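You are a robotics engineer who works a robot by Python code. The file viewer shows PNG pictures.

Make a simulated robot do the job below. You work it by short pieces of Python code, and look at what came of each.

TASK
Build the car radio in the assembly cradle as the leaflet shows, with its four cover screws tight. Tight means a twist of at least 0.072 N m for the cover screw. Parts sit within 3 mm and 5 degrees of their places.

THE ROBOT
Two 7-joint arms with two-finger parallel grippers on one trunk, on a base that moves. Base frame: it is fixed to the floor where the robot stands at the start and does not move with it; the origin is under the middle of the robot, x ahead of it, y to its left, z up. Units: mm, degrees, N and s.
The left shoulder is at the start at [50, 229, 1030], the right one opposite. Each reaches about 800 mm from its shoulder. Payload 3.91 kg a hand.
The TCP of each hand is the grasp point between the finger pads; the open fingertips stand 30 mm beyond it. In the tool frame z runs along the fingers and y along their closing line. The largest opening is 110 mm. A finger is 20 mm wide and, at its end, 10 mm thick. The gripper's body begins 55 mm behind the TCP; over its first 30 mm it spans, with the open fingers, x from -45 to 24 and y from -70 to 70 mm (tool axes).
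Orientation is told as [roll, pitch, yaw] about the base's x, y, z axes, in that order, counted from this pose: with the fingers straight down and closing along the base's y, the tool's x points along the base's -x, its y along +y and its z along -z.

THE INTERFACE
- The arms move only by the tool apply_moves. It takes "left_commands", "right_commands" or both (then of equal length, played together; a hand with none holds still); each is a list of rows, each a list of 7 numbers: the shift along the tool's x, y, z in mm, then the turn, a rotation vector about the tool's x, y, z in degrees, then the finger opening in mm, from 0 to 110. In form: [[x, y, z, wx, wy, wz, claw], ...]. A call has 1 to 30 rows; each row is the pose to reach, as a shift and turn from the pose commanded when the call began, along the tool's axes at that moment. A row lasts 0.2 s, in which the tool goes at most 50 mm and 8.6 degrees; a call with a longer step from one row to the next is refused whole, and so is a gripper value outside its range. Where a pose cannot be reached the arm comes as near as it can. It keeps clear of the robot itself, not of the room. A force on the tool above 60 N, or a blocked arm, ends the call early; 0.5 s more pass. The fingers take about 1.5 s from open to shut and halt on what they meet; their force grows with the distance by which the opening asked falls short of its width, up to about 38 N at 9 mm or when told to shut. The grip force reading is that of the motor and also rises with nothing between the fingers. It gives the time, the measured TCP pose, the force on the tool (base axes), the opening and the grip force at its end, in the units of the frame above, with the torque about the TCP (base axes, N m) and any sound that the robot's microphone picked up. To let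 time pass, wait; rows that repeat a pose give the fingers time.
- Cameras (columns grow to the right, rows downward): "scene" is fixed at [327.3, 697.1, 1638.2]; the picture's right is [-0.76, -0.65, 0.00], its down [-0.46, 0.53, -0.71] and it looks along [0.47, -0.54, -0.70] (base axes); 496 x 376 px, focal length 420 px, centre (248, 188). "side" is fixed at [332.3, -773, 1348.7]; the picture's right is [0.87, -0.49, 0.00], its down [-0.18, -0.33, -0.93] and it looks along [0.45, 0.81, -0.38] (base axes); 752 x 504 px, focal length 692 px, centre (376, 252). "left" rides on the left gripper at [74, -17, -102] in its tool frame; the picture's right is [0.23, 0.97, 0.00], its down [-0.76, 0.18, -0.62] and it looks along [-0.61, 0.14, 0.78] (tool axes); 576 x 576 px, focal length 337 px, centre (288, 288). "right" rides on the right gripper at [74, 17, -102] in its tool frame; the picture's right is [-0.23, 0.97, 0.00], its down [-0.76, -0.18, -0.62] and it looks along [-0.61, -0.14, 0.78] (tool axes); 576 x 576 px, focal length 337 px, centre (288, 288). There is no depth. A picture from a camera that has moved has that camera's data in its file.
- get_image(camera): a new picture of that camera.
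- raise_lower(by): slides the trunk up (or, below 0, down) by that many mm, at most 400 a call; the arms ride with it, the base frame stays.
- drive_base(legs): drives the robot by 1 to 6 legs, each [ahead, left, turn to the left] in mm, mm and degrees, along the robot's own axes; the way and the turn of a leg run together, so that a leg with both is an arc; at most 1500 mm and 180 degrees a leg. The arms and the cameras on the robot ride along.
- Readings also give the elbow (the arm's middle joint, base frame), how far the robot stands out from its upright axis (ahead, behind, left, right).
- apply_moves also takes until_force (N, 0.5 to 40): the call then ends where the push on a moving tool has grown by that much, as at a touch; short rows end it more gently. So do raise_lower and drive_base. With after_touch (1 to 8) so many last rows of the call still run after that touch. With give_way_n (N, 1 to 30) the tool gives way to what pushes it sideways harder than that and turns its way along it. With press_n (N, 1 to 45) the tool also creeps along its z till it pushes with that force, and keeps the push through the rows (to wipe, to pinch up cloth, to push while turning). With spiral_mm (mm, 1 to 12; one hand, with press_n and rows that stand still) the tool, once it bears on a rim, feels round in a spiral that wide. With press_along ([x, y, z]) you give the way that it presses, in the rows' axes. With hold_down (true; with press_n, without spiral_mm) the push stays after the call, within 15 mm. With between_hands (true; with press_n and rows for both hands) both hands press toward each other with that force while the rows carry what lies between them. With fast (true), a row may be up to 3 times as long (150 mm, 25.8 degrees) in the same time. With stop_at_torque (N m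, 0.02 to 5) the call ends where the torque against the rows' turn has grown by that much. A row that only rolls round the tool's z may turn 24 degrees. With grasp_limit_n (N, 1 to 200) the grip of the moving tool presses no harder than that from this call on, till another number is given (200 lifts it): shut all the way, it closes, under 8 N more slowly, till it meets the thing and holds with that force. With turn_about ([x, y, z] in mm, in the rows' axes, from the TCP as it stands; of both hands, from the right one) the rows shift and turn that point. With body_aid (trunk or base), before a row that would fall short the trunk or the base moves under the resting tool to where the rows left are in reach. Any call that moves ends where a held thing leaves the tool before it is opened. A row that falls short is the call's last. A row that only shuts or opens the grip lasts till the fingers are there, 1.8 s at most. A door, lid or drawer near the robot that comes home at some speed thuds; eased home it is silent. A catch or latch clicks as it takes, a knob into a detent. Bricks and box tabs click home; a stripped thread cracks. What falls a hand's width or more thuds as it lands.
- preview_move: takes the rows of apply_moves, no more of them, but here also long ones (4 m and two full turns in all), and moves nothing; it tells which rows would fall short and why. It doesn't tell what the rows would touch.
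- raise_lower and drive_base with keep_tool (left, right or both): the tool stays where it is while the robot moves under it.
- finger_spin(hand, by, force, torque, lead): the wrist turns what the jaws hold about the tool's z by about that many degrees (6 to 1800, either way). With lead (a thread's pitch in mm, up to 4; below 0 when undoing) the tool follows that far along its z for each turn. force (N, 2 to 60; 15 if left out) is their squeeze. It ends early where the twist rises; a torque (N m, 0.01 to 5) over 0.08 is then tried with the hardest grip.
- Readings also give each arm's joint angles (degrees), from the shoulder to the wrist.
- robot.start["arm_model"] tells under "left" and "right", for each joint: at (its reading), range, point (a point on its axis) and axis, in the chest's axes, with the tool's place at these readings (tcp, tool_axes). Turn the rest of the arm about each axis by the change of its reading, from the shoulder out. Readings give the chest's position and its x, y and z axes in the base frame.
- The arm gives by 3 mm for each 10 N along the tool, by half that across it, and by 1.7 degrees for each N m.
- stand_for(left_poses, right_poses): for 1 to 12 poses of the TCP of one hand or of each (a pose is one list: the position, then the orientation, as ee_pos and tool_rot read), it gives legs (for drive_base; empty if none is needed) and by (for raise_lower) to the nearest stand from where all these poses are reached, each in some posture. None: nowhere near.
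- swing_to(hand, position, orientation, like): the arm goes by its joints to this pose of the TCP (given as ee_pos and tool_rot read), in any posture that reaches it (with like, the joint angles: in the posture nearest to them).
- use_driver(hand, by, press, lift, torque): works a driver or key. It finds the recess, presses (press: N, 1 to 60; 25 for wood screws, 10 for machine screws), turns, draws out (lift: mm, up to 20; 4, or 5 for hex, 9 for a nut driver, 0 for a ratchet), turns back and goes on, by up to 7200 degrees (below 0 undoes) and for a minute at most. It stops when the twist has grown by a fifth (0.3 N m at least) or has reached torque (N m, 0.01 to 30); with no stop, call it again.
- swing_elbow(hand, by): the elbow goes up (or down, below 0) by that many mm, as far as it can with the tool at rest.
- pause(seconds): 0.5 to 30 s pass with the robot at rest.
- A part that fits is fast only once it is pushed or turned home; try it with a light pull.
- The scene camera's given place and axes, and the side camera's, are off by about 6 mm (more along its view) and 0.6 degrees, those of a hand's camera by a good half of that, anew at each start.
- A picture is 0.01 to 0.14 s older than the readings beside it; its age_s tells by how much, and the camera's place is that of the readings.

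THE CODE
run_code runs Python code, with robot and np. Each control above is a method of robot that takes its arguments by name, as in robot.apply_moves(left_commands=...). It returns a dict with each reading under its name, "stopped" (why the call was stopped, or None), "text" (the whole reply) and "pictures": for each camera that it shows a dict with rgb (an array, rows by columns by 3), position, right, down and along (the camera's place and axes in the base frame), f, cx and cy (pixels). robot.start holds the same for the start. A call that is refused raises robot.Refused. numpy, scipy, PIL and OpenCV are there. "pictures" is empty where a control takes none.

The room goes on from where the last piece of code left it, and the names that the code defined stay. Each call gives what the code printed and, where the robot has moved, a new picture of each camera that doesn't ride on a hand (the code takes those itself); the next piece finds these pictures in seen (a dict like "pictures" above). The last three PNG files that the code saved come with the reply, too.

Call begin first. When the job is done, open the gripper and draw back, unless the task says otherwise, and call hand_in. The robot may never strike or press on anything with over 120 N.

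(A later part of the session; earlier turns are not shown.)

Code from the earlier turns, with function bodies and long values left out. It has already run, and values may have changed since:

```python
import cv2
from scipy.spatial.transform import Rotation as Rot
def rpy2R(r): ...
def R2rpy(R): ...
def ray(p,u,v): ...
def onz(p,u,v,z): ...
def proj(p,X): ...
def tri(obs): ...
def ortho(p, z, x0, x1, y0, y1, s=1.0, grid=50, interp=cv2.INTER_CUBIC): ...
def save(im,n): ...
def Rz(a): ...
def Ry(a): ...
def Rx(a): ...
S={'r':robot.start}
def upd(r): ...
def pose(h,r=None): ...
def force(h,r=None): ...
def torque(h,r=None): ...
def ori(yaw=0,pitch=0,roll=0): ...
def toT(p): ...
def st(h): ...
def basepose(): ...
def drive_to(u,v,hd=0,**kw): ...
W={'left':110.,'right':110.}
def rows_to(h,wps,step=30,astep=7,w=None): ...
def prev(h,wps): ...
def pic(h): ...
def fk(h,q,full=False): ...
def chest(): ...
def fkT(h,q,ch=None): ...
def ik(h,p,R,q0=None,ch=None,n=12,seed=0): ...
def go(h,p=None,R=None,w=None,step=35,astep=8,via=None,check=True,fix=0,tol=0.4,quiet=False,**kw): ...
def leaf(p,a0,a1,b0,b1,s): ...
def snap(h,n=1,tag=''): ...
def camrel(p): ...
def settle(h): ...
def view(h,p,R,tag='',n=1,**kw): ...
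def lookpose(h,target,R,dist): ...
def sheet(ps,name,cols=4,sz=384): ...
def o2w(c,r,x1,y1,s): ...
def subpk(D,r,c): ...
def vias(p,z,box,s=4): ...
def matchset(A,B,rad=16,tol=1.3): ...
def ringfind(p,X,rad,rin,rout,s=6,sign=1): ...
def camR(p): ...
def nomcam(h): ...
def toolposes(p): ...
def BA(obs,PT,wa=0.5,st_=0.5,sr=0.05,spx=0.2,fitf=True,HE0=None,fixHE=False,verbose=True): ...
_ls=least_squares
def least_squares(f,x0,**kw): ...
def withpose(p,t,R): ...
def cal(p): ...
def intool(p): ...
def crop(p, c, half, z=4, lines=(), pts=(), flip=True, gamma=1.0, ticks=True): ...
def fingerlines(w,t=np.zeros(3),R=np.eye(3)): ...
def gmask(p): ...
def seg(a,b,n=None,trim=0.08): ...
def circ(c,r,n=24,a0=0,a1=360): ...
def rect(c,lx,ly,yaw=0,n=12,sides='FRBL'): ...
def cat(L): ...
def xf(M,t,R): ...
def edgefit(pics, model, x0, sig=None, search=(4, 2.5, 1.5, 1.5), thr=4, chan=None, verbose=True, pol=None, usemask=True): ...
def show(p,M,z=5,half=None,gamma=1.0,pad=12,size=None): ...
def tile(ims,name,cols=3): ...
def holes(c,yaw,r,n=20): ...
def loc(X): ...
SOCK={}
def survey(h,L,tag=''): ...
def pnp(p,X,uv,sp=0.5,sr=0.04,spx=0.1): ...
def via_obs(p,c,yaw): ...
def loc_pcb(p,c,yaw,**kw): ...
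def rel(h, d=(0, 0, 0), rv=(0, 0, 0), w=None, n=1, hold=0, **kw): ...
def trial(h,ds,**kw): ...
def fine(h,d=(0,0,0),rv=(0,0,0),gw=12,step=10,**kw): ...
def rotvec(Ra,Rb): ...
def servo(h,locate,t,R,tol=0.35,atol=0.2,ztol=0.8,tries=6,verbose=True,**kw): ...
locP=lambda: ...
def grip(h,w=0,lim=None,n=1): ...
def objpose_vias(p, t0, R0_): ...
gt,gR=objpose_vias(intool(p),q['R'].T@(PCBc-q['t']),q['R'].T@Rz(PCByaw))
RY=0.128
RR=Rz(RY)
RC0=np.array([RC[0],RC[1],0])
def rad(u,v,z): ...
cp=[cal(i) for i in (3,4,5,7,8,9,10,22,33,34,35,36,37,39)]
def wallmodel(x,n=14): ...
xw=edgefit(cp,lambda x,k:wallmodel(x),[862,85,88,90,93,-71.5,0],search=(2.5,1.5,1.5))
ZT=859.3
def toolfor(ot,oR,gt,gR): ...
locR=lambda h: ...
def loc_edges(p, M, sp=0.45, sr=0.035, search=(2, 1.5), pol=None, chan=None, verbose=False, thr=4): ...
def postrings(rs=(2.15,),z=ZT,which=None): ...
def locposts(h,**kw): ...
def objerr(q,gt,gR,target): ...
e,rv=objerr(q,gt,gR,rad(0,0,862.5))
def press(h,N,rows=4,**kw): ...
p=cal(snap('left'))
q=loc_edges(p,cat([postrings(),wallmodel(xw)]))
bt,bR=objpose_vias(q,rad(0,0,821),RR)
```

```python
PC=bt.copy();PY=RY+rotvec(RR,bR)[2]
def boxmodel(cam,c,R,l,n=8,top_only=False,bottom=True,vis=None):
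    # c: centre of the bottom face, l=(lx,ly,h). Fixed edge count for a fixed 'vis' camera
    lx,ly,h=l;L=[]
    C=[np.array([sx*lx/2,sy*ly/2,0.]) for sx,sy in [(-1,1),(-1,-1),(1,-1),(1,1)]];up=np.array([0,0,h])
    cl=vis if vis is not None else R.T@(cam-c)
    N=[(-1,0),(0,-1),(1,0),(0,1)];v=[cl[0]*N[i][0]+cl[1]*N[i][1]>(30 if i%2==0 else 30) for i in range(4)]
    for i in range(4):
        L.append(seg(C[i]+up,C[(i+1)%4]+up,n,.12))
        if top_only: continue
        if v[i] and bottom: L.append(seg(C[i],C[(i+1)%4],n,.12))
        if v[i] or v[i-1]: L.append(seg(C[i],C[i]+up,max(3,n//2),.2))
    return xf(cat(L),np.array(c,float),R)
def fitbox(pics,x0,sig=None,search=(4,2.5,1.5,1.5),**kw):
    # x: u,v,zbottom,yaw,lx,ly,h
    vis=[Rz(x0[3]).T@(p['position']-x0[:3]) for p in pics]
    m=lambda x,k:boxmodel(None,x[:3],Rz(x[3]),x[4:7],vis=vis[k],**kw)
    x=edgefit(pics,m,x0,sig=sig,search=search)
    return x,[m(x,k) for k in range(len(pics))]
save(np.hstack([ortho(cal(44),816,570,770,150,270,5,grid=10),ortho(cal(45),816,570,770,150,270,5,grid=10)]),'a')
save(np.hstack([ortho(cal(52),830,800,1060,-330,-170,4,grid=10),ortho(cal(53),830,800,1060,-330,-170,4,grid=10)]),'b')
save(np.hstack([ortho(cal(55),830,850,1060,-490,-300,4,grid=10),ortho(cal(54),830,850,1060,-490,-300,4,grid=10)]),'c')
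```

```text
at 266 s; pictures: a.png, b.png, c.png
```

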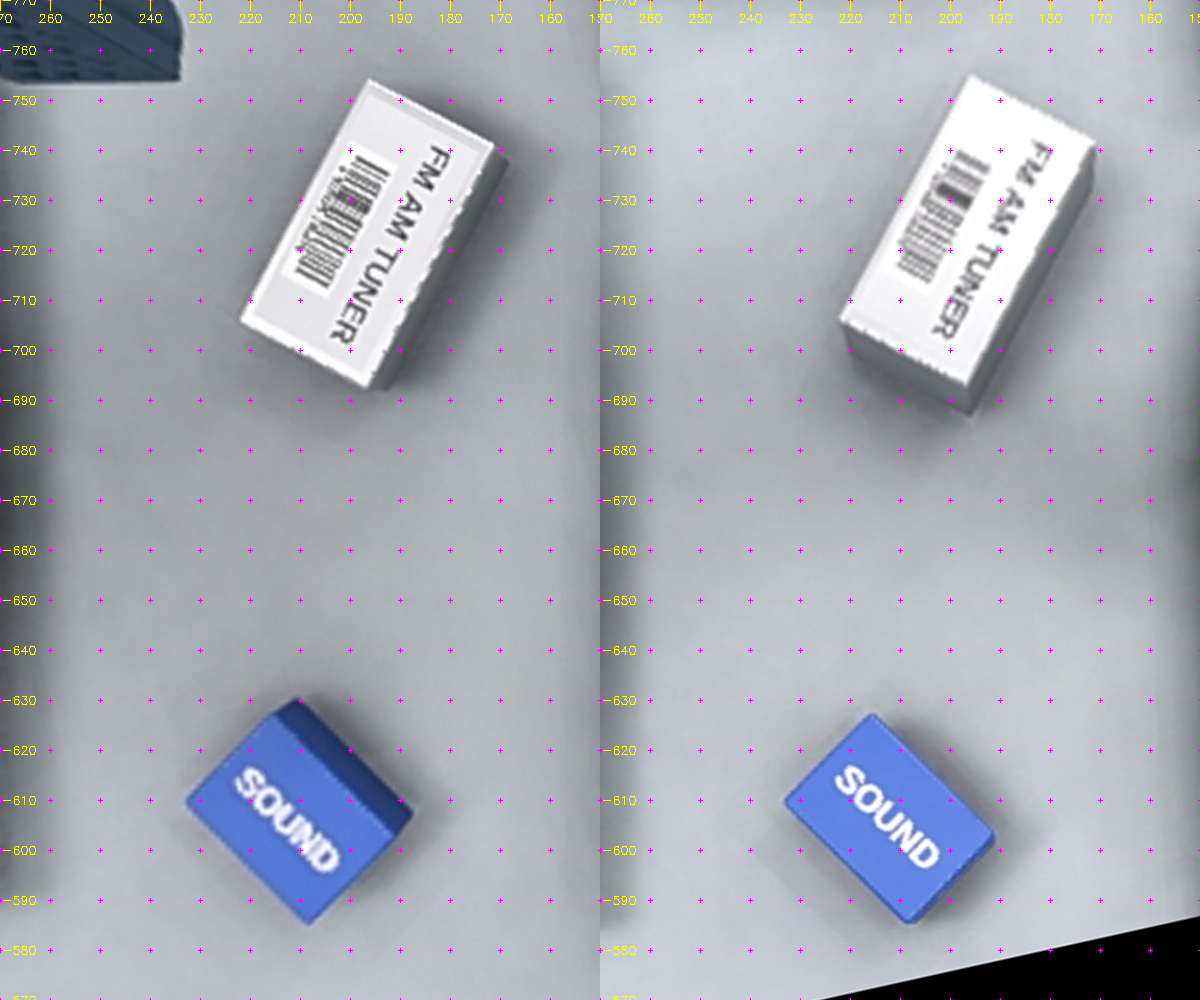

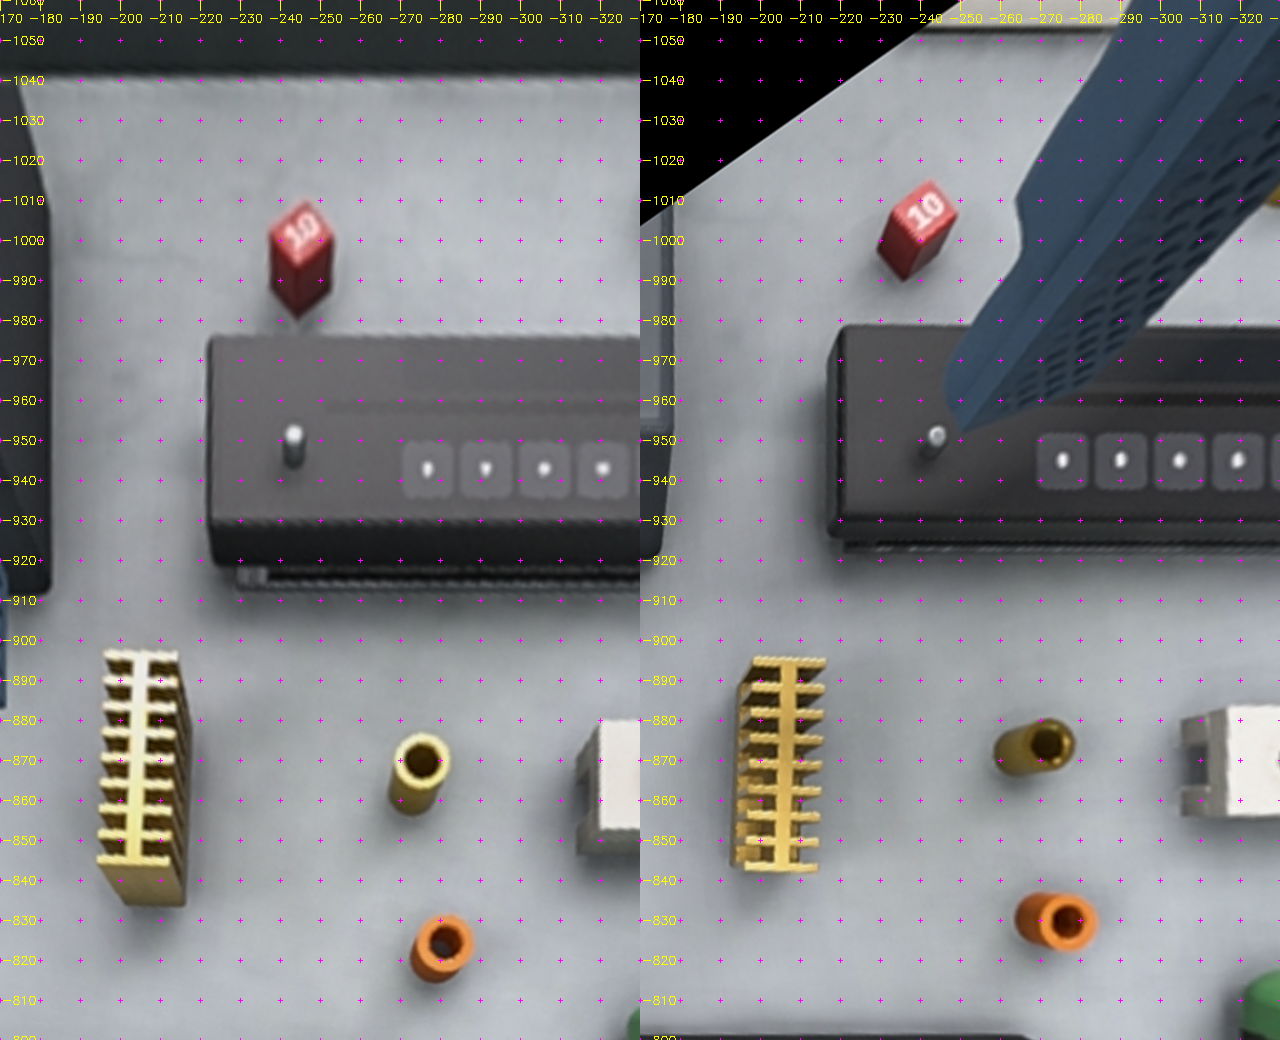

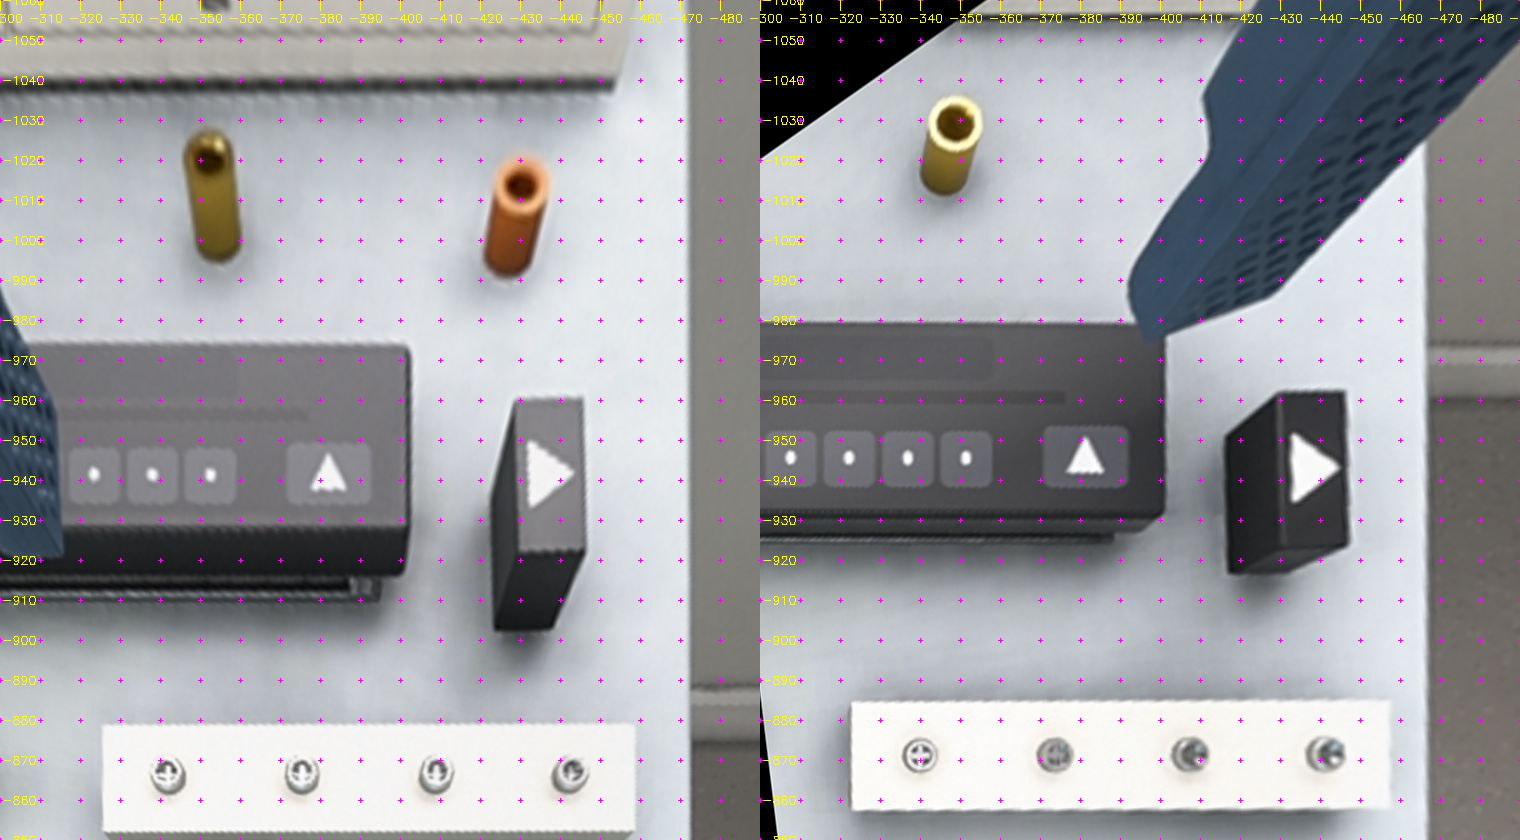

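```python
ims=[]
OB={}
for nm,ids,x0 in [('dsp',(44,45,17,26,27,29,12,31),[606.3,212,803,-44.4,26,36,13]),('tuner',(44,45,15,16,19,25,26,32,29),[723.3,196.5,803,-117.8,30,56,13]),
   ('fuse',(52,53,56,57,58,59,61),[1011,-245,803,42,13,14,14]),('conn',(54,55,56,57,59,60,61),[944,-438,803,-90,18,40,26]),('sink',(52,53,40,7,8,5),[869,-206,803,-92,18,52,29])]:
    ps=[cal(i) for i in ids]
    x,Ms=fitbox(ps,np.array(x0,float),search=(6,4,2.5,1.5,1.5));OB[nm]=x
    ims+=[show(p,M,size=300) for p,M in list(zip(ps,Ms))[:5]]
tile(ims,'a',5)
```

```text
fit [606.37 212.69 801.25 -44.65  25.34  35.23  13.01] n [48, 47, 52, 21, 59, 59, 60, 22] med px 0.20 inl 0.81
fit [ 723.87  196.74  800.8  -118.01   28.96   55.23   14.09] n [43, 57, 38, 47, 54, 57, 48, 0, 58] med px 0.24 inl 0.71
fit [1016.88 -245.86  800.88   39.44   11.86   13.24   14.99] n [57, 59, 59, 60, 60, 48, 57] med px 0.36 inl 0.69
fit [ 942.15 -438.34  801.61  -89.12   17.35   39.34   28.56] n [59, 59, 51, 55, 53, 50, 50] med px 0.37 inl 0.63
fit [ 867.36 -205.25  800.92  -92.09   17.74   49.9    33.82] n [56, 44, 46, 57, 48, 40] med px 0.24 inl 0.73
at 266 s; pictures: a.png
```

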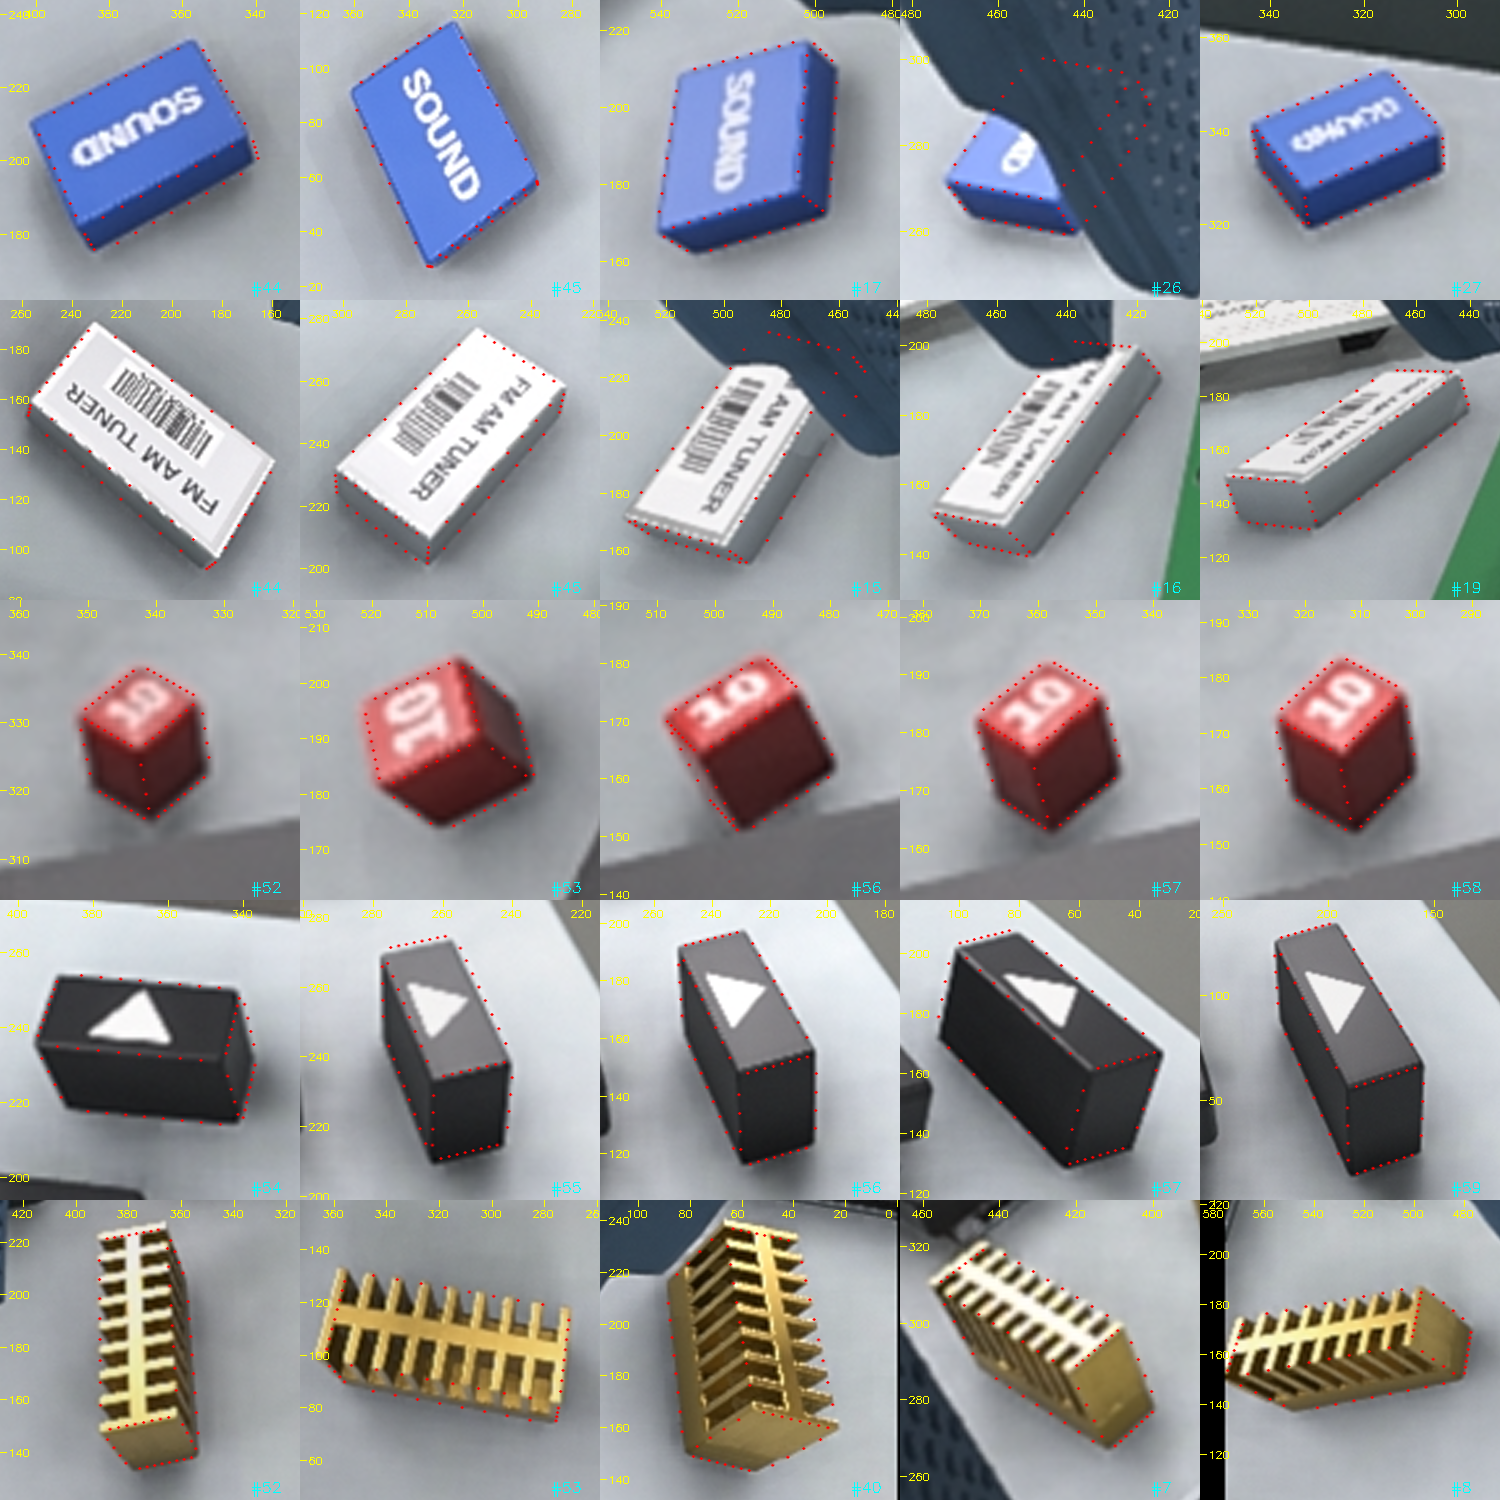

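```python
ZTAB=801.0
DIM={'dsp':(26,36,13),'tuner':(30,56,14),'fuse':(13,14,15),'conn':(18,40,29),'sink':(18,52,34)}
def fitobj(p,mfun,t0,R0_,sp=(3,3,.4),sr=(.05,.05,3),search=(5,3,1.5,1.5),extra=(),esig=(),verbose=False,frame=np.eye(3),**kw):
    # mfun(t,R,extra)->edges; offsets taken along 'frame' axes
    t0=np.array(t0,float)
    def mk(x): return t0+frame@x[:3],Rot.from_rotvec(np.radians(frame@x[3:6])).as_matrix()@R0_
    ps=p if isinstance(p,list) else [p]
    x=edgefit(ps,lambda x,k:mfun(*mk(x),x[6:],k),np.r_[np.zeros(6),extra],sig=1.5*np.r_[sp,sr,esig],search=search,verbose=verbose,**kw)
    t,R=mk(x);S['M']=mfun(t,R,x[6:],0);S['x']=x
    return t,R
def boxfun(p,t0,R0_,l,**kw):
    ps=p if isinstance(p,list) else [p]
    vis=[R0_.T@(q['position']-t0) for q in ps]
    return lambda t,R,e,k:boxmodel(None,t,R,np.array(l)+np.array([e[0],e[0],e[1]] if len(e) else 0),vis=vis[k],**kw)
def seebox(h,nm,t0,R0_,**kw):
    p=cal(snap(h));t,R=fitobj(p,boxfun(p,t0,R0_,DIM[nm]),t0,R0_,extra=(-0.4,0),esig=(.3,.2),**kw)
    print(nm,t,'yaw %.2f'%np.degrees(np.arctan2(R[1,0],R[0,0])),S['x'][6:],'n',S['fit']['n'],'med %.2f'%S['fit']['med'])
    return p,t,R
def approach_box(h,nm,ot,oR,gt,gR,heights=(35,12,0),tol=0.6):
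    # gt,gR: wanted pose of the part in the tool frame
    for i,hh in enumerate(heights):
        for k in range(3):
            p,ot,oR=seebox(h,nm,ot,oR,search=(6,3,1.5,1.5) if i==0 else (3,1.5,1.5));ot[2]=ZTAB
            t,R=toolfor(ot,oR,gt,gR);e=t+[0,0,hh]-p['t'];rv=rotvec(p['R'],R)
            if np.hypot(*e[:2])<tol and abs(e[2])<0.7 and np.abs(rv).max()<0.4: break
            if np.abs(rv).max()<0.3: rv*=0
            r=fine(h,e,rv,until_force=5,step=5) if hh<20 else fine(h,e,rv)
            if r['stopped']: return p,ot,oR
            if hh>0: break
    print('left over',e,rv)
    return p,ot,oR
nm='dsp';ot=np.r_[OB[nm][:2],ZTAB];oR=Rz(OB[nm][3])
Rg=ori(OB[nm][3]+90);gR=Rg.T@oR;gt=np.array([0,0,35.7])
t,R=toolfor(ot,oR,gt,gR)
go('left',t+[0,0,55],R,w=42,via=[([680,0,960],ori(30)),(t+[0,0,110],R)]);settle('left')
p,ot,oR=approach_box('left',nm,ot,oR,gt,gR)
st('left');save(show(p,S['M'],size=800,half=90),'a')
```

```text
left p [605.84 213.46 893.3 ] rpy [-0.2  0.3 45.4] F [ 0.02 -0.92  0.6 ] T [0.   0.   0.02] w 42.5 gf 0.1 q [96.2, 79.9, -107.7, 128.2, -96.1, 80.1, -85.5] stop None
dsp [606.04 213.35 800.94] yaw -44.42 [-0.64  0.58] n 48 med 0.13
dsp [605.42 212.77 800.98] yaw -44.30 [-0.49  0.1 ] n 47 med 0.13
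dsp [606.48 213.39 801.04] yaw -44.09 [-0.57  0.12] n 48 med 0.16
dsp [606.33 212.82 800.99] yaw -44.20 [-0.67  0.18] n 48 med 0.17
left over [-0.42 -0.06  0.15] [-0.21 -0.18 -0.13]
left p [607.26 213.38 836.1 ] rpy [ 0.3 -0.1 45.9] F [0.26 0.25 0.6 ] T [0.03 0.04 0.  ] w 42.5 gf 0.0 q [88.5, 76.9, -111.3, 124.9, -103.7, 72.0, -83.4] stop None
at 273 s; pictures: scene, side, a.png
```

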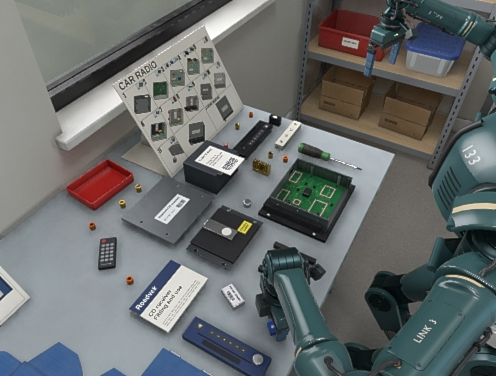

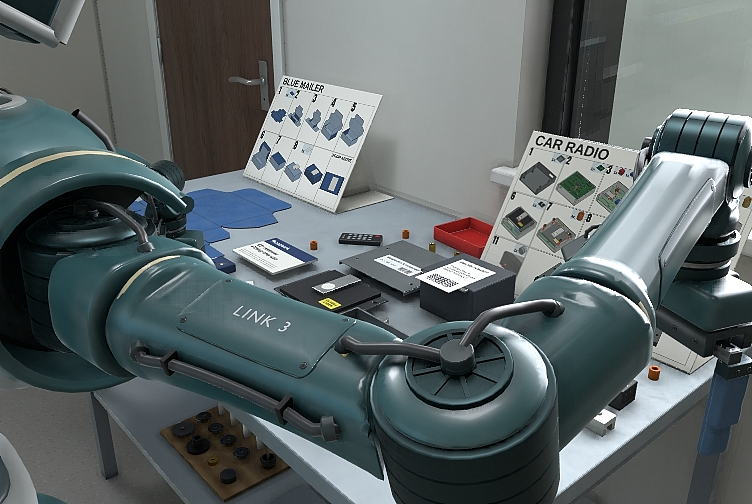

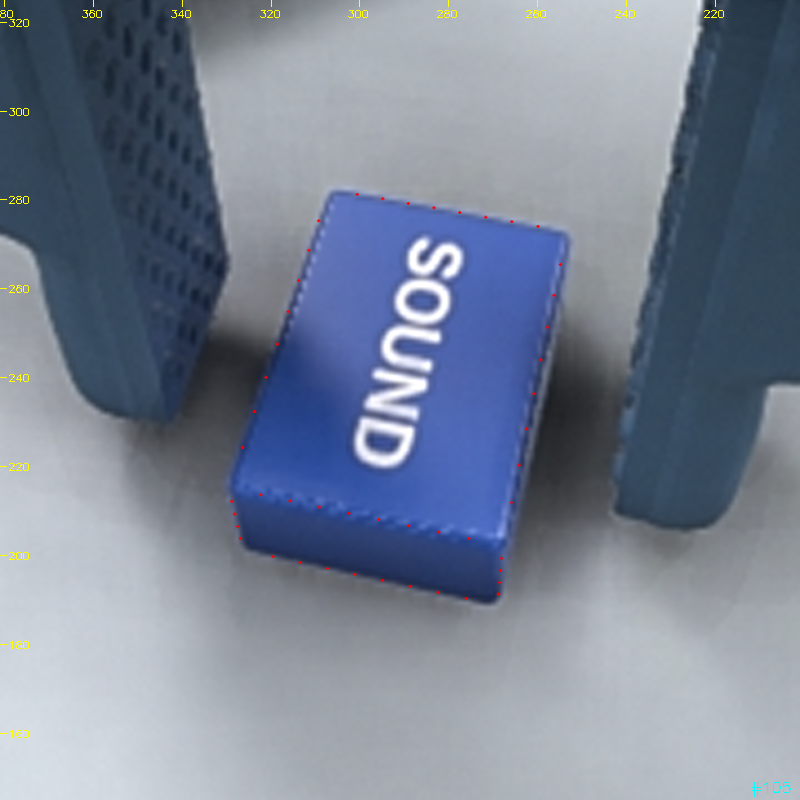

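```python
def inhand_box(h,nm,p,ot,oR):
    g0=p['R'].T@(ot-p['t']);G0=p['R'].T@oR
    q=intool(snap(h));g0[1]=0
    t,R=fitobj(q,boxfun(q,g0,G0,DIM[nm]),g0,G0,sp=(.6,.15,.4),sr=(.3,.3,.3),search=(2.5,1.5,1.5),extra=(-0.5,0),esig=(.3,.2))
    print('in hand',t,'was',g0,'drot',rotvec(G0,R),S['x'][6:],'n',S['fit']['n'],'med %.2f'%S['fit']['med'])
    return q,t,R
def locB(h): 
    return loc_pcb(cal(snap(h)),PC,PY,sp=0.6)
def align(h,locate,gt,gR,tt,tR,tol=0.25,tries=6,maxtilt=0.8,ztol=0.7,yawtol=0.33,verbose=True):
    # bring the held part's point gt (tool frame) to tt with orientation tR; the last tenths by a slight tilt
    tt=np.array(tt,float);last=None
    for k in range(tries+1):
        q=locate();e=tt-(q['t']+q['R']@gt);rv=rotvec(q['R']@gR,tR)
        if verbose: print(' align e',e,'rv',rv,'res %.2f'%q.get('res',0),q.get('n'))
        if (np.hypot(*e[:2])<tol and abs(e[2])<ztol and np.abs(rv[:2]).max()<maxtilt+.1 and abs(rv[2])<yawtol) or k==tries: return q,e,rv
        lev=q['R']@gt
        if k>=1 and np.hypot(*e[:2])<0.75 and abs(e[2])<ztol and abs(rv[2])<yawtol and maxtilt>0.4:
            w=np.degrees(np.array([-e[1],e[0],0])/lev[2])
            if np.abs((rv-w)[:2]).max()<maxtilt:
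                r=fine(h,(0,0,0),w*(0.9 if np.linalg.norm(w)>0.4 else 1.0));continue
        w=np.where(np.abs(rv)>0.3,rv,0)
        d=e-np.cross(np.radians(w),lev)
        if abs(d[2])<ztol*0.8: d[2]=0
        if np.hypot(*d[:2])<0.75: d[:2]*=0.7
        r=fine(h,d,w,until_force=4,step=5) if d[2]<-1 else fine(h,d,w)
        if r['stopped']: return q,e,rv
def sock(nm,z): return np.r_[(PC+Rz(PY)@np.r_[np.round(SOCK[nm][0][:2]),0])[:2],z]
grip('left',0,30,n=2);fine('left',(0,0,20))
qi,gt,gR=inhand_box('left',nm,p,ot,oR);a=show(qi,S['M'],size=700,half=80)
t,R=toolfor(sock(nm,880),Rz(PY),gt,gR)
p0,_=pose('left');go('left',t,R,via=[([p0[0],p0[1],t[2]+10],None)]);settle('left')
q,e,rv=align('left',lambda:locB('left'),gt,gR,sock(nm,845),Rz(PY),tol=0.8,tries=2)
q,e,rv=align('left',lambda:locB('left'),gt,gR,sock(nm,827.2),Rz(PY))
tile([a,show(q,boxmodel(q['position'],q['t']+q['R']@gt,q['R']@gR,DIM[nm]),size=700,half=80)],'a')
```

```text
left p [607.24 213.28 836.1 ] rpy [ 0.2 -0.1 45.8] F [ 0.22  0.06 -0.2 ] T [-0.01  0.   -0.01] w 24.8 gf 30.0 q [88.4, 76.9, -111.3, 125.0, -103.9, 71.9, -83.2] stop None
in hand [ 0.18  0.   35.53] was [ 0.35  0.   35.55] drot [ 0.01  0.06 -0.05] [-0.57  0.03] n 31 med 0.13
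left p [ 660.85 -204.35  914.1 ] rpy [ 0.2 -0.1 90.5] F [-0.22 -1.08  0.4 ] T [ 0.01 -0.04  0.  ] w 24.8 gf 30.5 q [92.6, -1.7, -98.1, 86.5, -86.6, 82.2, -1.4] stop None
 align e [ -0.31   2.4  -34.09] rv [-0.16  0.04 -0.12] res 0.04 22
 align e [-0.2  -0.02 -0.41] rv [-0.14  0.06 -0.13] res 0.03 21
 align e [ -0.2   -0.02 -18.21] rv [-0.14  0.05 -0.13] res 0.04 20
 align e [0.15 0.1  0.7 ] rv [-0.17  0.01 -0.12] res 0.04 20
at 282 s; pictures: scene, side, a.png
```

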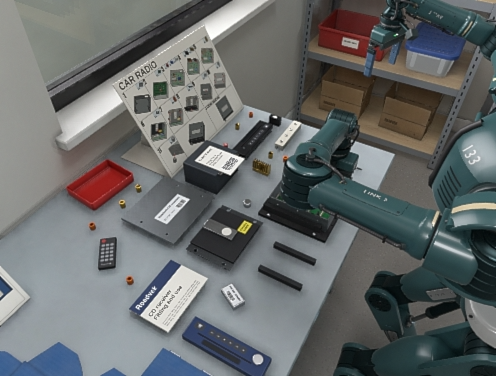

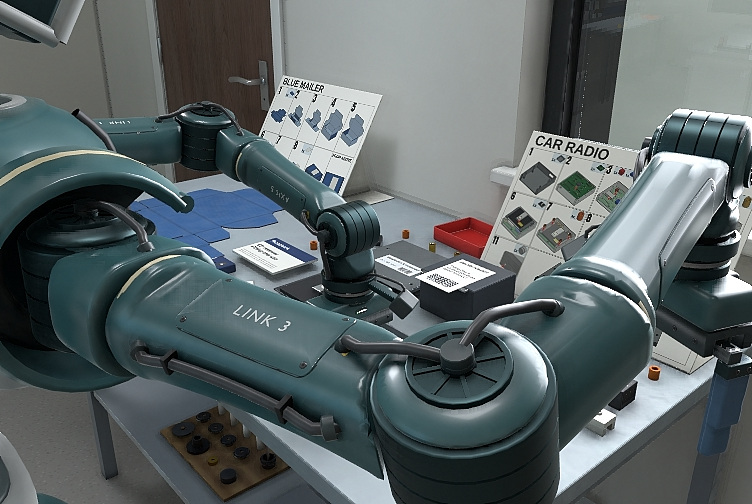

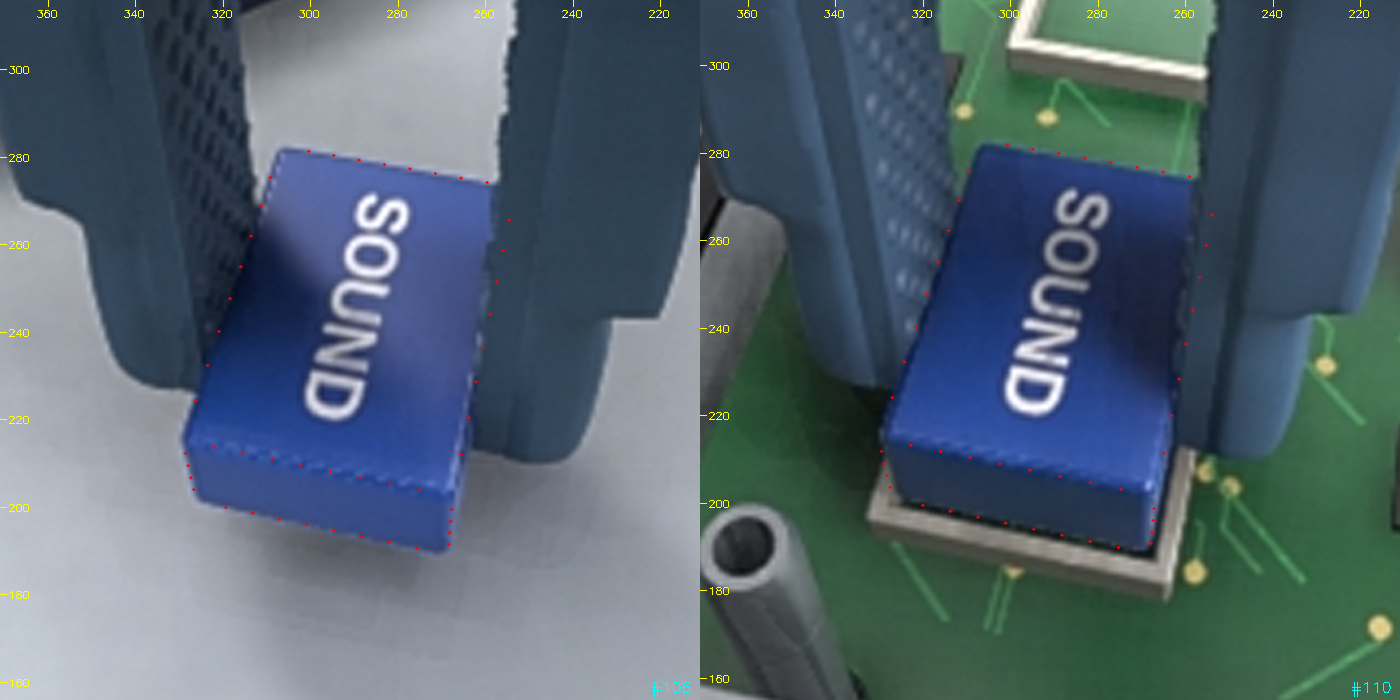

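```python
def sounds(r): 
    print([l for l in r['text'].split('\n') if not l.startswith(('left_','right_','clock','trunk','robot x','stands','chest','left joints','right joints'))])
r=fine('left',(0,0,-7),step=0.7,until_force=5);st('left');sounds(r)
q=locB('left');print(q['t']+q['R']@gt-sock(nm,821),rotvec(Rz(PY),q['R']@gR))
save(show(q,boxmodel(q['position'],q['t']+q['R']@gt,q['R']@gR,DIM[nm]),size=700,half=80),'a')
```

```text
left p [ 660.91 -202.02  857.  ] rpy [ 0.1  0.1 90.5] F [-1.    2.14  1.8 ] T [-0.05 -0.01 -0.02] w 24.8 gf 30.1 q [87.0, -2.2, -102.9, 84.7, -91.6, 77.1, -1.8] stop None
['heard: snap']
[-0.04  0.29 -0.06] [-0.04 -0.13  0.1 ]
at 284 s; pictures: scene, side, a.png
```

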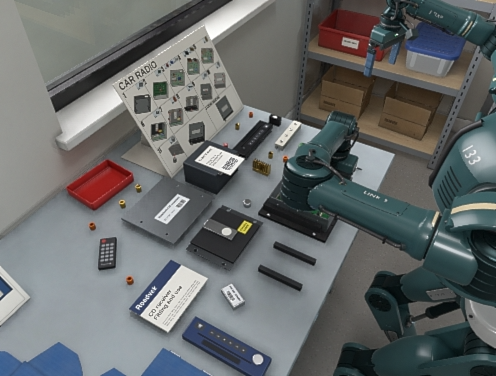

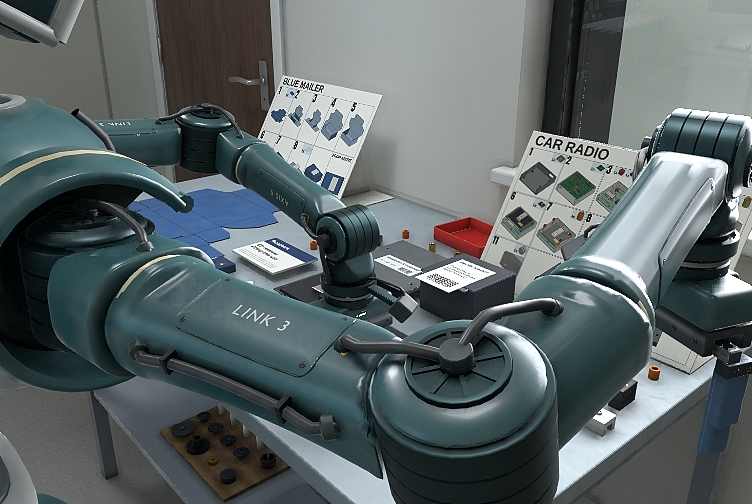

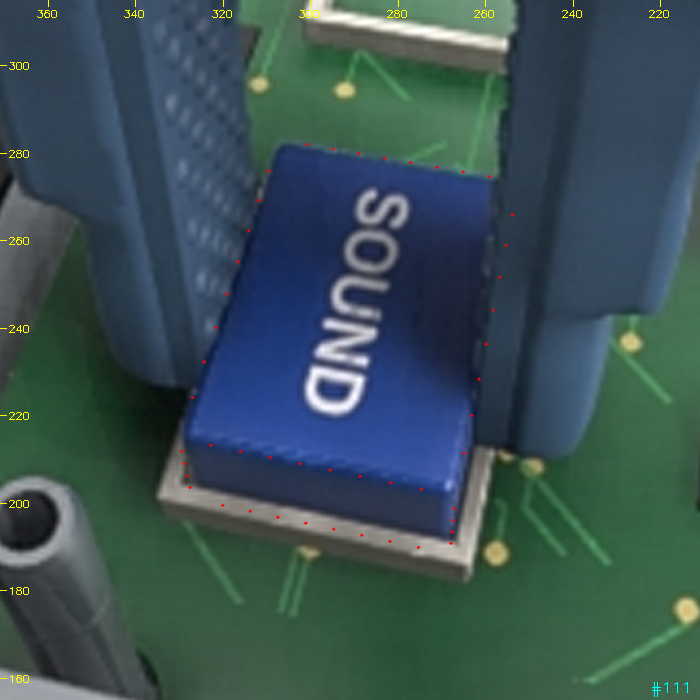

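```python
press('left',10);grip('left',34);fine('left',(0,0,60))
nm='tuner';ot=np.r_[OB[nm][:2],ZTAB];oR=Rz(OB[nm][3])
Rg=ori(OB[nm][3]+90);gR=Rg.T@oR;gt=np.array([0,0,35.9])
t,R=toolfor(ot,oR,gt,gR)
go('left',t+[0,0,55],R,w=46,via=[([680,-100,950],ori(60)),(t+[0,0,110],R)]);settle('left')
p,ot,oR=approach_box('left',nm,ot,oR,gt,gR)
st('left');save(show(p,S['M'],size=700,half=90),'a')
```

```text
left p [ 660.91 -202.02  857.  ] rpy [ 0.1  0.  90.5] F [-0.8  2.1  9.1] T [-0.    0.03 -0.02] w 24.8 gf 30.0 q [87.0, -2.2, -102.9, 84.7, -91.6, 77.1, -1.8] stop None
[]
left p [ 660.91 -202.02  857.  ] rpy [ 0.1  0.1 90.5] F [-0.31 -0.04  0.3 ] T [-0.   -0.01  0.01] w 33.9 gf 0.0 q [87.1, -2.1, -102.9, 84.9, -91.7, 77.1, -1.7] stop None
left p [725.29 196.72 891.2 ] rpy [ -0.    0.5 -28.5] F [0.12 1.1  0.5 ] T [ 0.04 -0.01  0.  ] w 45.9 gf 0.0 q [87.4, 60.5, -96.8, 102.4, -93.2, 81.8, -165.8] stop None
tuner [723.46 197.72 801.02] yaw -117.36 [-1.93  2.87] n 47 med 0.21
tuner [721.85 198.27 807.04] yaw -117.88 [-2.8   0.05] n 46 med 0.07
tuner [721.98 198.56 800.95] yaw -117.95 [-1.48 -2.35] n 37 med 0.22
tuner [720.64 198.76 801.06] yaw -117.77 [-1.81  0.01] n 32 med 0.15
tuner [720.1  198.75 800.92] yaw -117.83 [-1.93 -0.02] n 31 med 0.17
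left over [ 0.24  0.26 -0.02] [-0.11 -0.3   0.24]
left p [719.04 198.59 836.8 ] rpy [  0.    0.4 -28.1] F [0.67 0.78 0.4 ] T [ 0.01 -0.02  0.01] w 45.9 gf 0.2 q [81.2, 59.6, -98.9, 100.5, -97.6, 74.9, -165.4] stop None
at 296 s; pictures: scene, side, a.png
```

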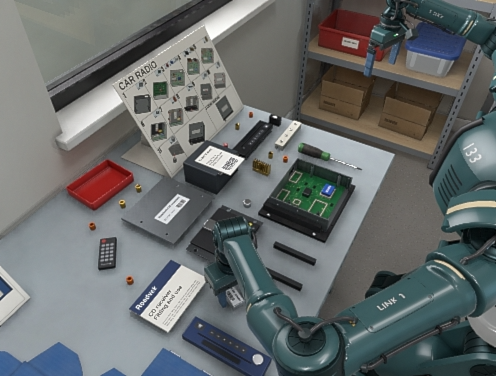

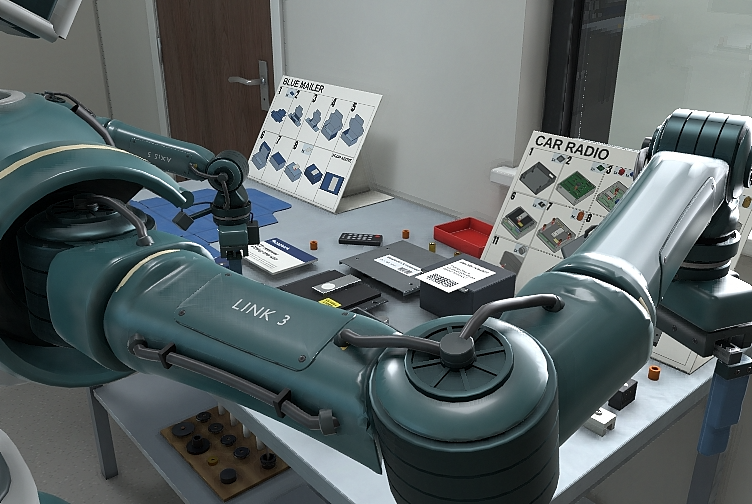

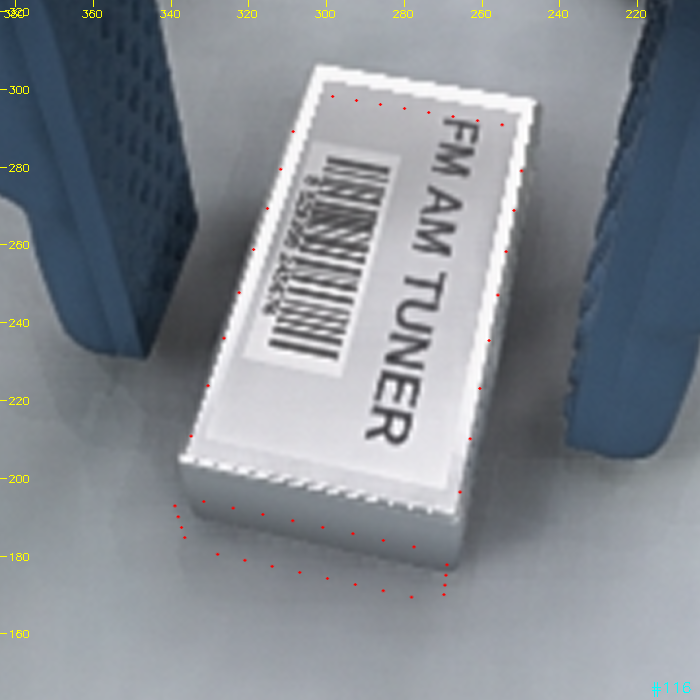

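```python
def edgefit(pics,model,x0,sig=None,search=(4,2.5,1.5,1.5),thr=4,chan=None,verbose=True,pol=None,usemask=True):
    x0=np.array(x0,float);x=x0.copy();sig=np.full(len(x),100.) if sig is None else np.array(sig,float)
    ims=[(p['rgb'].astype(np.float32) if chan is None else (p['rgb'].astype(np.float32)@np.array(chan,np.float32))[...,None]) for p in pics]
    ms=[gmask(p) if usemask and 'h' in p else np.ones(p['rgb'].shape[:2],np.uint8) for p in pics]
    for sr in search:
        dat=[]
        for k,p in enumerate(pics):
            P,T=model(x,k);uv=proj(p,P);t=proj(p,P+0.1*T)-uv;t/=np.linalg.norm(t,axis=1,keepdims=True)+1e-12;n=np.c_[t[:,1],-t[:,0]]
            ss=np.arange(-sr-.75,sr+.76,.25);prof=0
            for dt in (-0.7,0,0.7):
                G=(uv[:,None]+n[:,None]*ss[None,:,None]+t[:,None]*dt-.5).astype(np.float32)
                prof=prof+cv2.remap(ims[k],G[...,0],G[...,1],cv2.INTER_CUBIC).reshape(len(P),len(ss),-1)/3
            g=(prof[:,4:]-prof[:,:-4]);s2=ss[2:-2]
            if pol is None: g=np.sqrt((g**2).mean(2))
            else:
                pl=np.broadcast_to(np.array(pol,float),(len(P),))[:,None];g=np.where(pl==0,np.sqrt((g**2).mean(2)),g.mean(2)*pl)
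            j=(g*np.exp(-0.5*(s2/(sr*1.0))**2))[:,1:-1].argmax(1)+1;ar=np.arange(len(P))
            for _ in range(3):
                j=np.where((g[ar,j+1]>g[ar,j])&(j<g.shape[1]-2),j+1,np.where((g[ar,j-1]>g[ar,j])&(j>1),j-1,j))
            a,b,c=g[ar,j-1],g[ar,j],g[ar,j+1];off=s2[j]+0.25*np.clip((a-c)/(2*(a-2*b+c)-1e-9),-.5,.5)
            Hh,Ww=ms[k].shape
            ok=(b>thr)&(b>=a)&(b>=c)&(uv[:,0]>3)&(uv[:,0]<Ww-3)&(uv[:,1]>3)&(uv[:,1]<Hh-3)
            ok&=ms[k][np.clip(uv[:,1].astype(int),0,Hh-1),np.clip(uv[:,0].astype(int),0,Ww-1)]>0
            dat.append((ok,n[ok],(uv+n*off[:,None])[ok]))
        cs=max(1.0,sr*1.2) if sr>2 else 1.5
        def raw(x): return np.concatenate([((proj(p,model(x,k)[0])[d[0]]-d[2])*d[1]).sum(1)/0.25 for k,(p,d) in enumerate(zip(pics,dat))])
        def f(x):
            r=raw(x);return np.r_[np.sign(r)*cs*np.sqrt(np.log1p((r/cs)**2)),(x-x0)/sig*3]
        s=_ls(f,x,x_scale='jac',max_nfev=30);x=s.x
    res=raw(x)*.25
    S['fit']=dict(n=len(res),med=float(np.median(np.abs(res))) if len(res) else 9,inl=float((np.abs(res)<.5).mean()) if len(res) else 0,dat=dat)
    if verbose: print('fit',x,'n',[int(d[0].sum()) for d in dat],'med px %.2f inl %.2f'%(S['fit']['med'],S['fit']['inl']))
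    return x
def approach_box(h,nm,ot,oR,gt,gR,heights=(35,12,0),tol=0.6):
    o0=ot.copy()
    for i,hh in enumerate(heights):
        for k in range(3):
            p,ot,oR=seebox(h,nm,o0,oR,search=(2.5,1.5,1.5),sp=(1,1,.4),sr=(.05,.05,.7));ot[2]=ZTAB;o0=(o0+ot)/2
            t,R=toolfor(ot,oR,gt,gR);e=t+[0,0,hh]-p['t'];rv=rotvec(p['R'],R)
            if np.hypot(*e[:2])<tol and abs(e[2])<0.7 and np.abs(rv).max()<0.4 or k==2: break
            if np.abs(rv).max()<0.3: rv*=0
            r=fine(h,e,rv,until_force=5,step=5) if hh<20 else fine(h,e,rv)
            if r['stopped']: return p,ot,oR
            if hh>0: break
    print('left over',e,rv)
    return p,ot,oR
ot=np.r_[OB[nm][:2],ZTAB];oR=Rz(OB[nm][3])
p,ot,oR=approach_box('left',nm,ot,oR,gt,gR,heights=(0,))
st('left');save(show(p,S['M'],size=700,half=90),'a')
```

```text
tuner [723.43 196.4  800.88] yaw -118.19 [-0.67  0.07] n 42 med 0.14
tuner [724.77 196.54 801.14] yaw -118.34 [-0.62  0.14] n 45 med 0.16
tuner [724.73 196.5  801.01] yaw -118.26 [-0.7   0.11] n 46 med 0.20
left over [ 0.64 -0.05  0.02] [-0.02  0.37  0.28]
left p [724.06 196.15 837.3 ] rpy [  0.2  -0.3 -28.5] F [-1.06  0.32  0.3 ] T [ 0.01 -0.    0.02] w 45.9 gf 0.1 q [81.1, 59.4, -98.8, 100.4, -97.9, 74.4, -165.7] stop None
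at 297 s; pictures: scene, side, a.png
```

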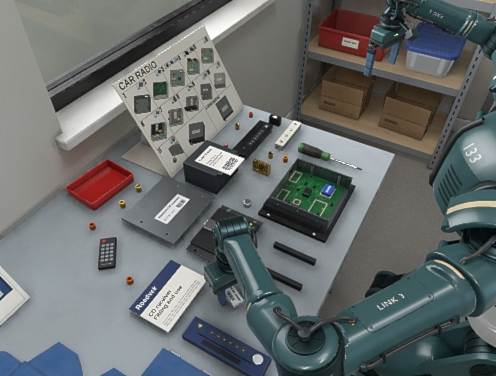

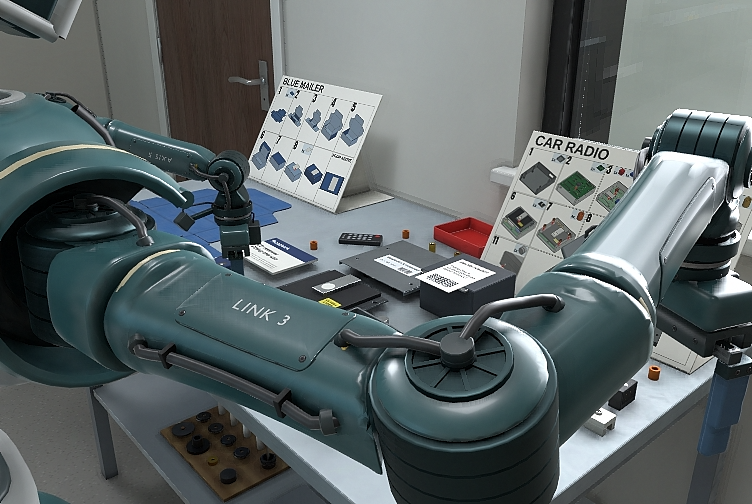

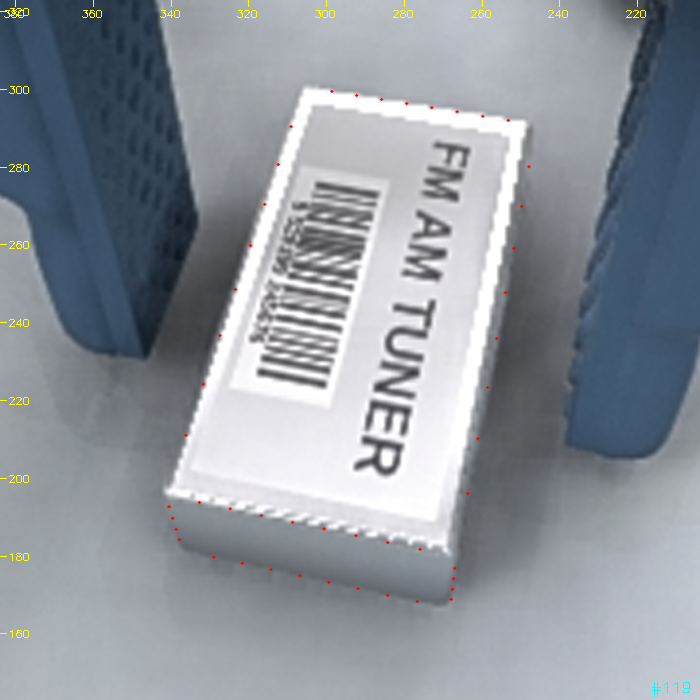

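```python
grip('left',0,30,n=2);fine('left',(0,0,20))
qi,gt,gR=inhand_box('left',nm,p,ot,oR);a=show(qi,S['M'],size=700,half=90)
t,R=toolfor(sock(nm,880),Rz(PY),gt,gR)
p0,_=pose('left');go('left',t,R,via=[([p0[0],p0[1],t[2]+10],None)]);settle('left')
q,e,rv=align('left',lambda:locB('left'),gt,gR,sock(nm,845),Rz(PY),tol=0.8,tries=2)
q,e,rv=align('left',lambda:locB('left'),gt,gR,sock(nm,827.4),Rz(PY))
tile([a,show(q,boxmodel(q['position'],q['t']+q['R']@gt,q['R']@gR,DIM[nm]),size=700,half=90)],'a')
```

```text
left p [723.96 196.17 837.3 ] rpy [  0.2  -0.3 -28.6] F [ 0.49  0.92 -0.3 ] T [0.02 0.03 0.01] w 28.7 gf 26.5 q [81.1, 59.4, -98.8, 100.4, -97.9, 74.4, -165.7] stop None
in hand [-0.55 -0.12 35.99] was [-0.39  0.   35.88] drot [-0.15  0.28 -0.04] [-0.46  0.03] n 35 med 0.19
left p [ 660.28 -128.24  915.6 ] rpy [-0.1 -0.3 89.8] F [ 0.61 -1.04 -0.5 ] T [-0.01  0.03  0.04] w 28.7 gf 26.6 q [85.3, 12.5, -91.6, 99.9, -95.1, 88.5, -2.3] stop None
 align e [ -0.14   0.77 -34.52] rv [0.18 0.19 0.03] res 0.06 26
 align e [0.44 0.02 0.35] rv [0.16 0.22 0.07] res 0.05 19
 align e [  0.44   0.01 -17.25] rv [0.16 0.21 0.07] res 0.05 21
 align e [ 0.27  0.21 -0.82] rv [0.19 0.2  0.06] res 0.04 19
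 align e [-0.34 -0.13  0.21] rv [0.2  0.21 0.03] res 0.06 20
 align e [-0.19  0.1  -0.05] rv [ 0.45 -0.27  0.06] res 0.06 21
at 309 s; pictures: scene, side, a.png
```

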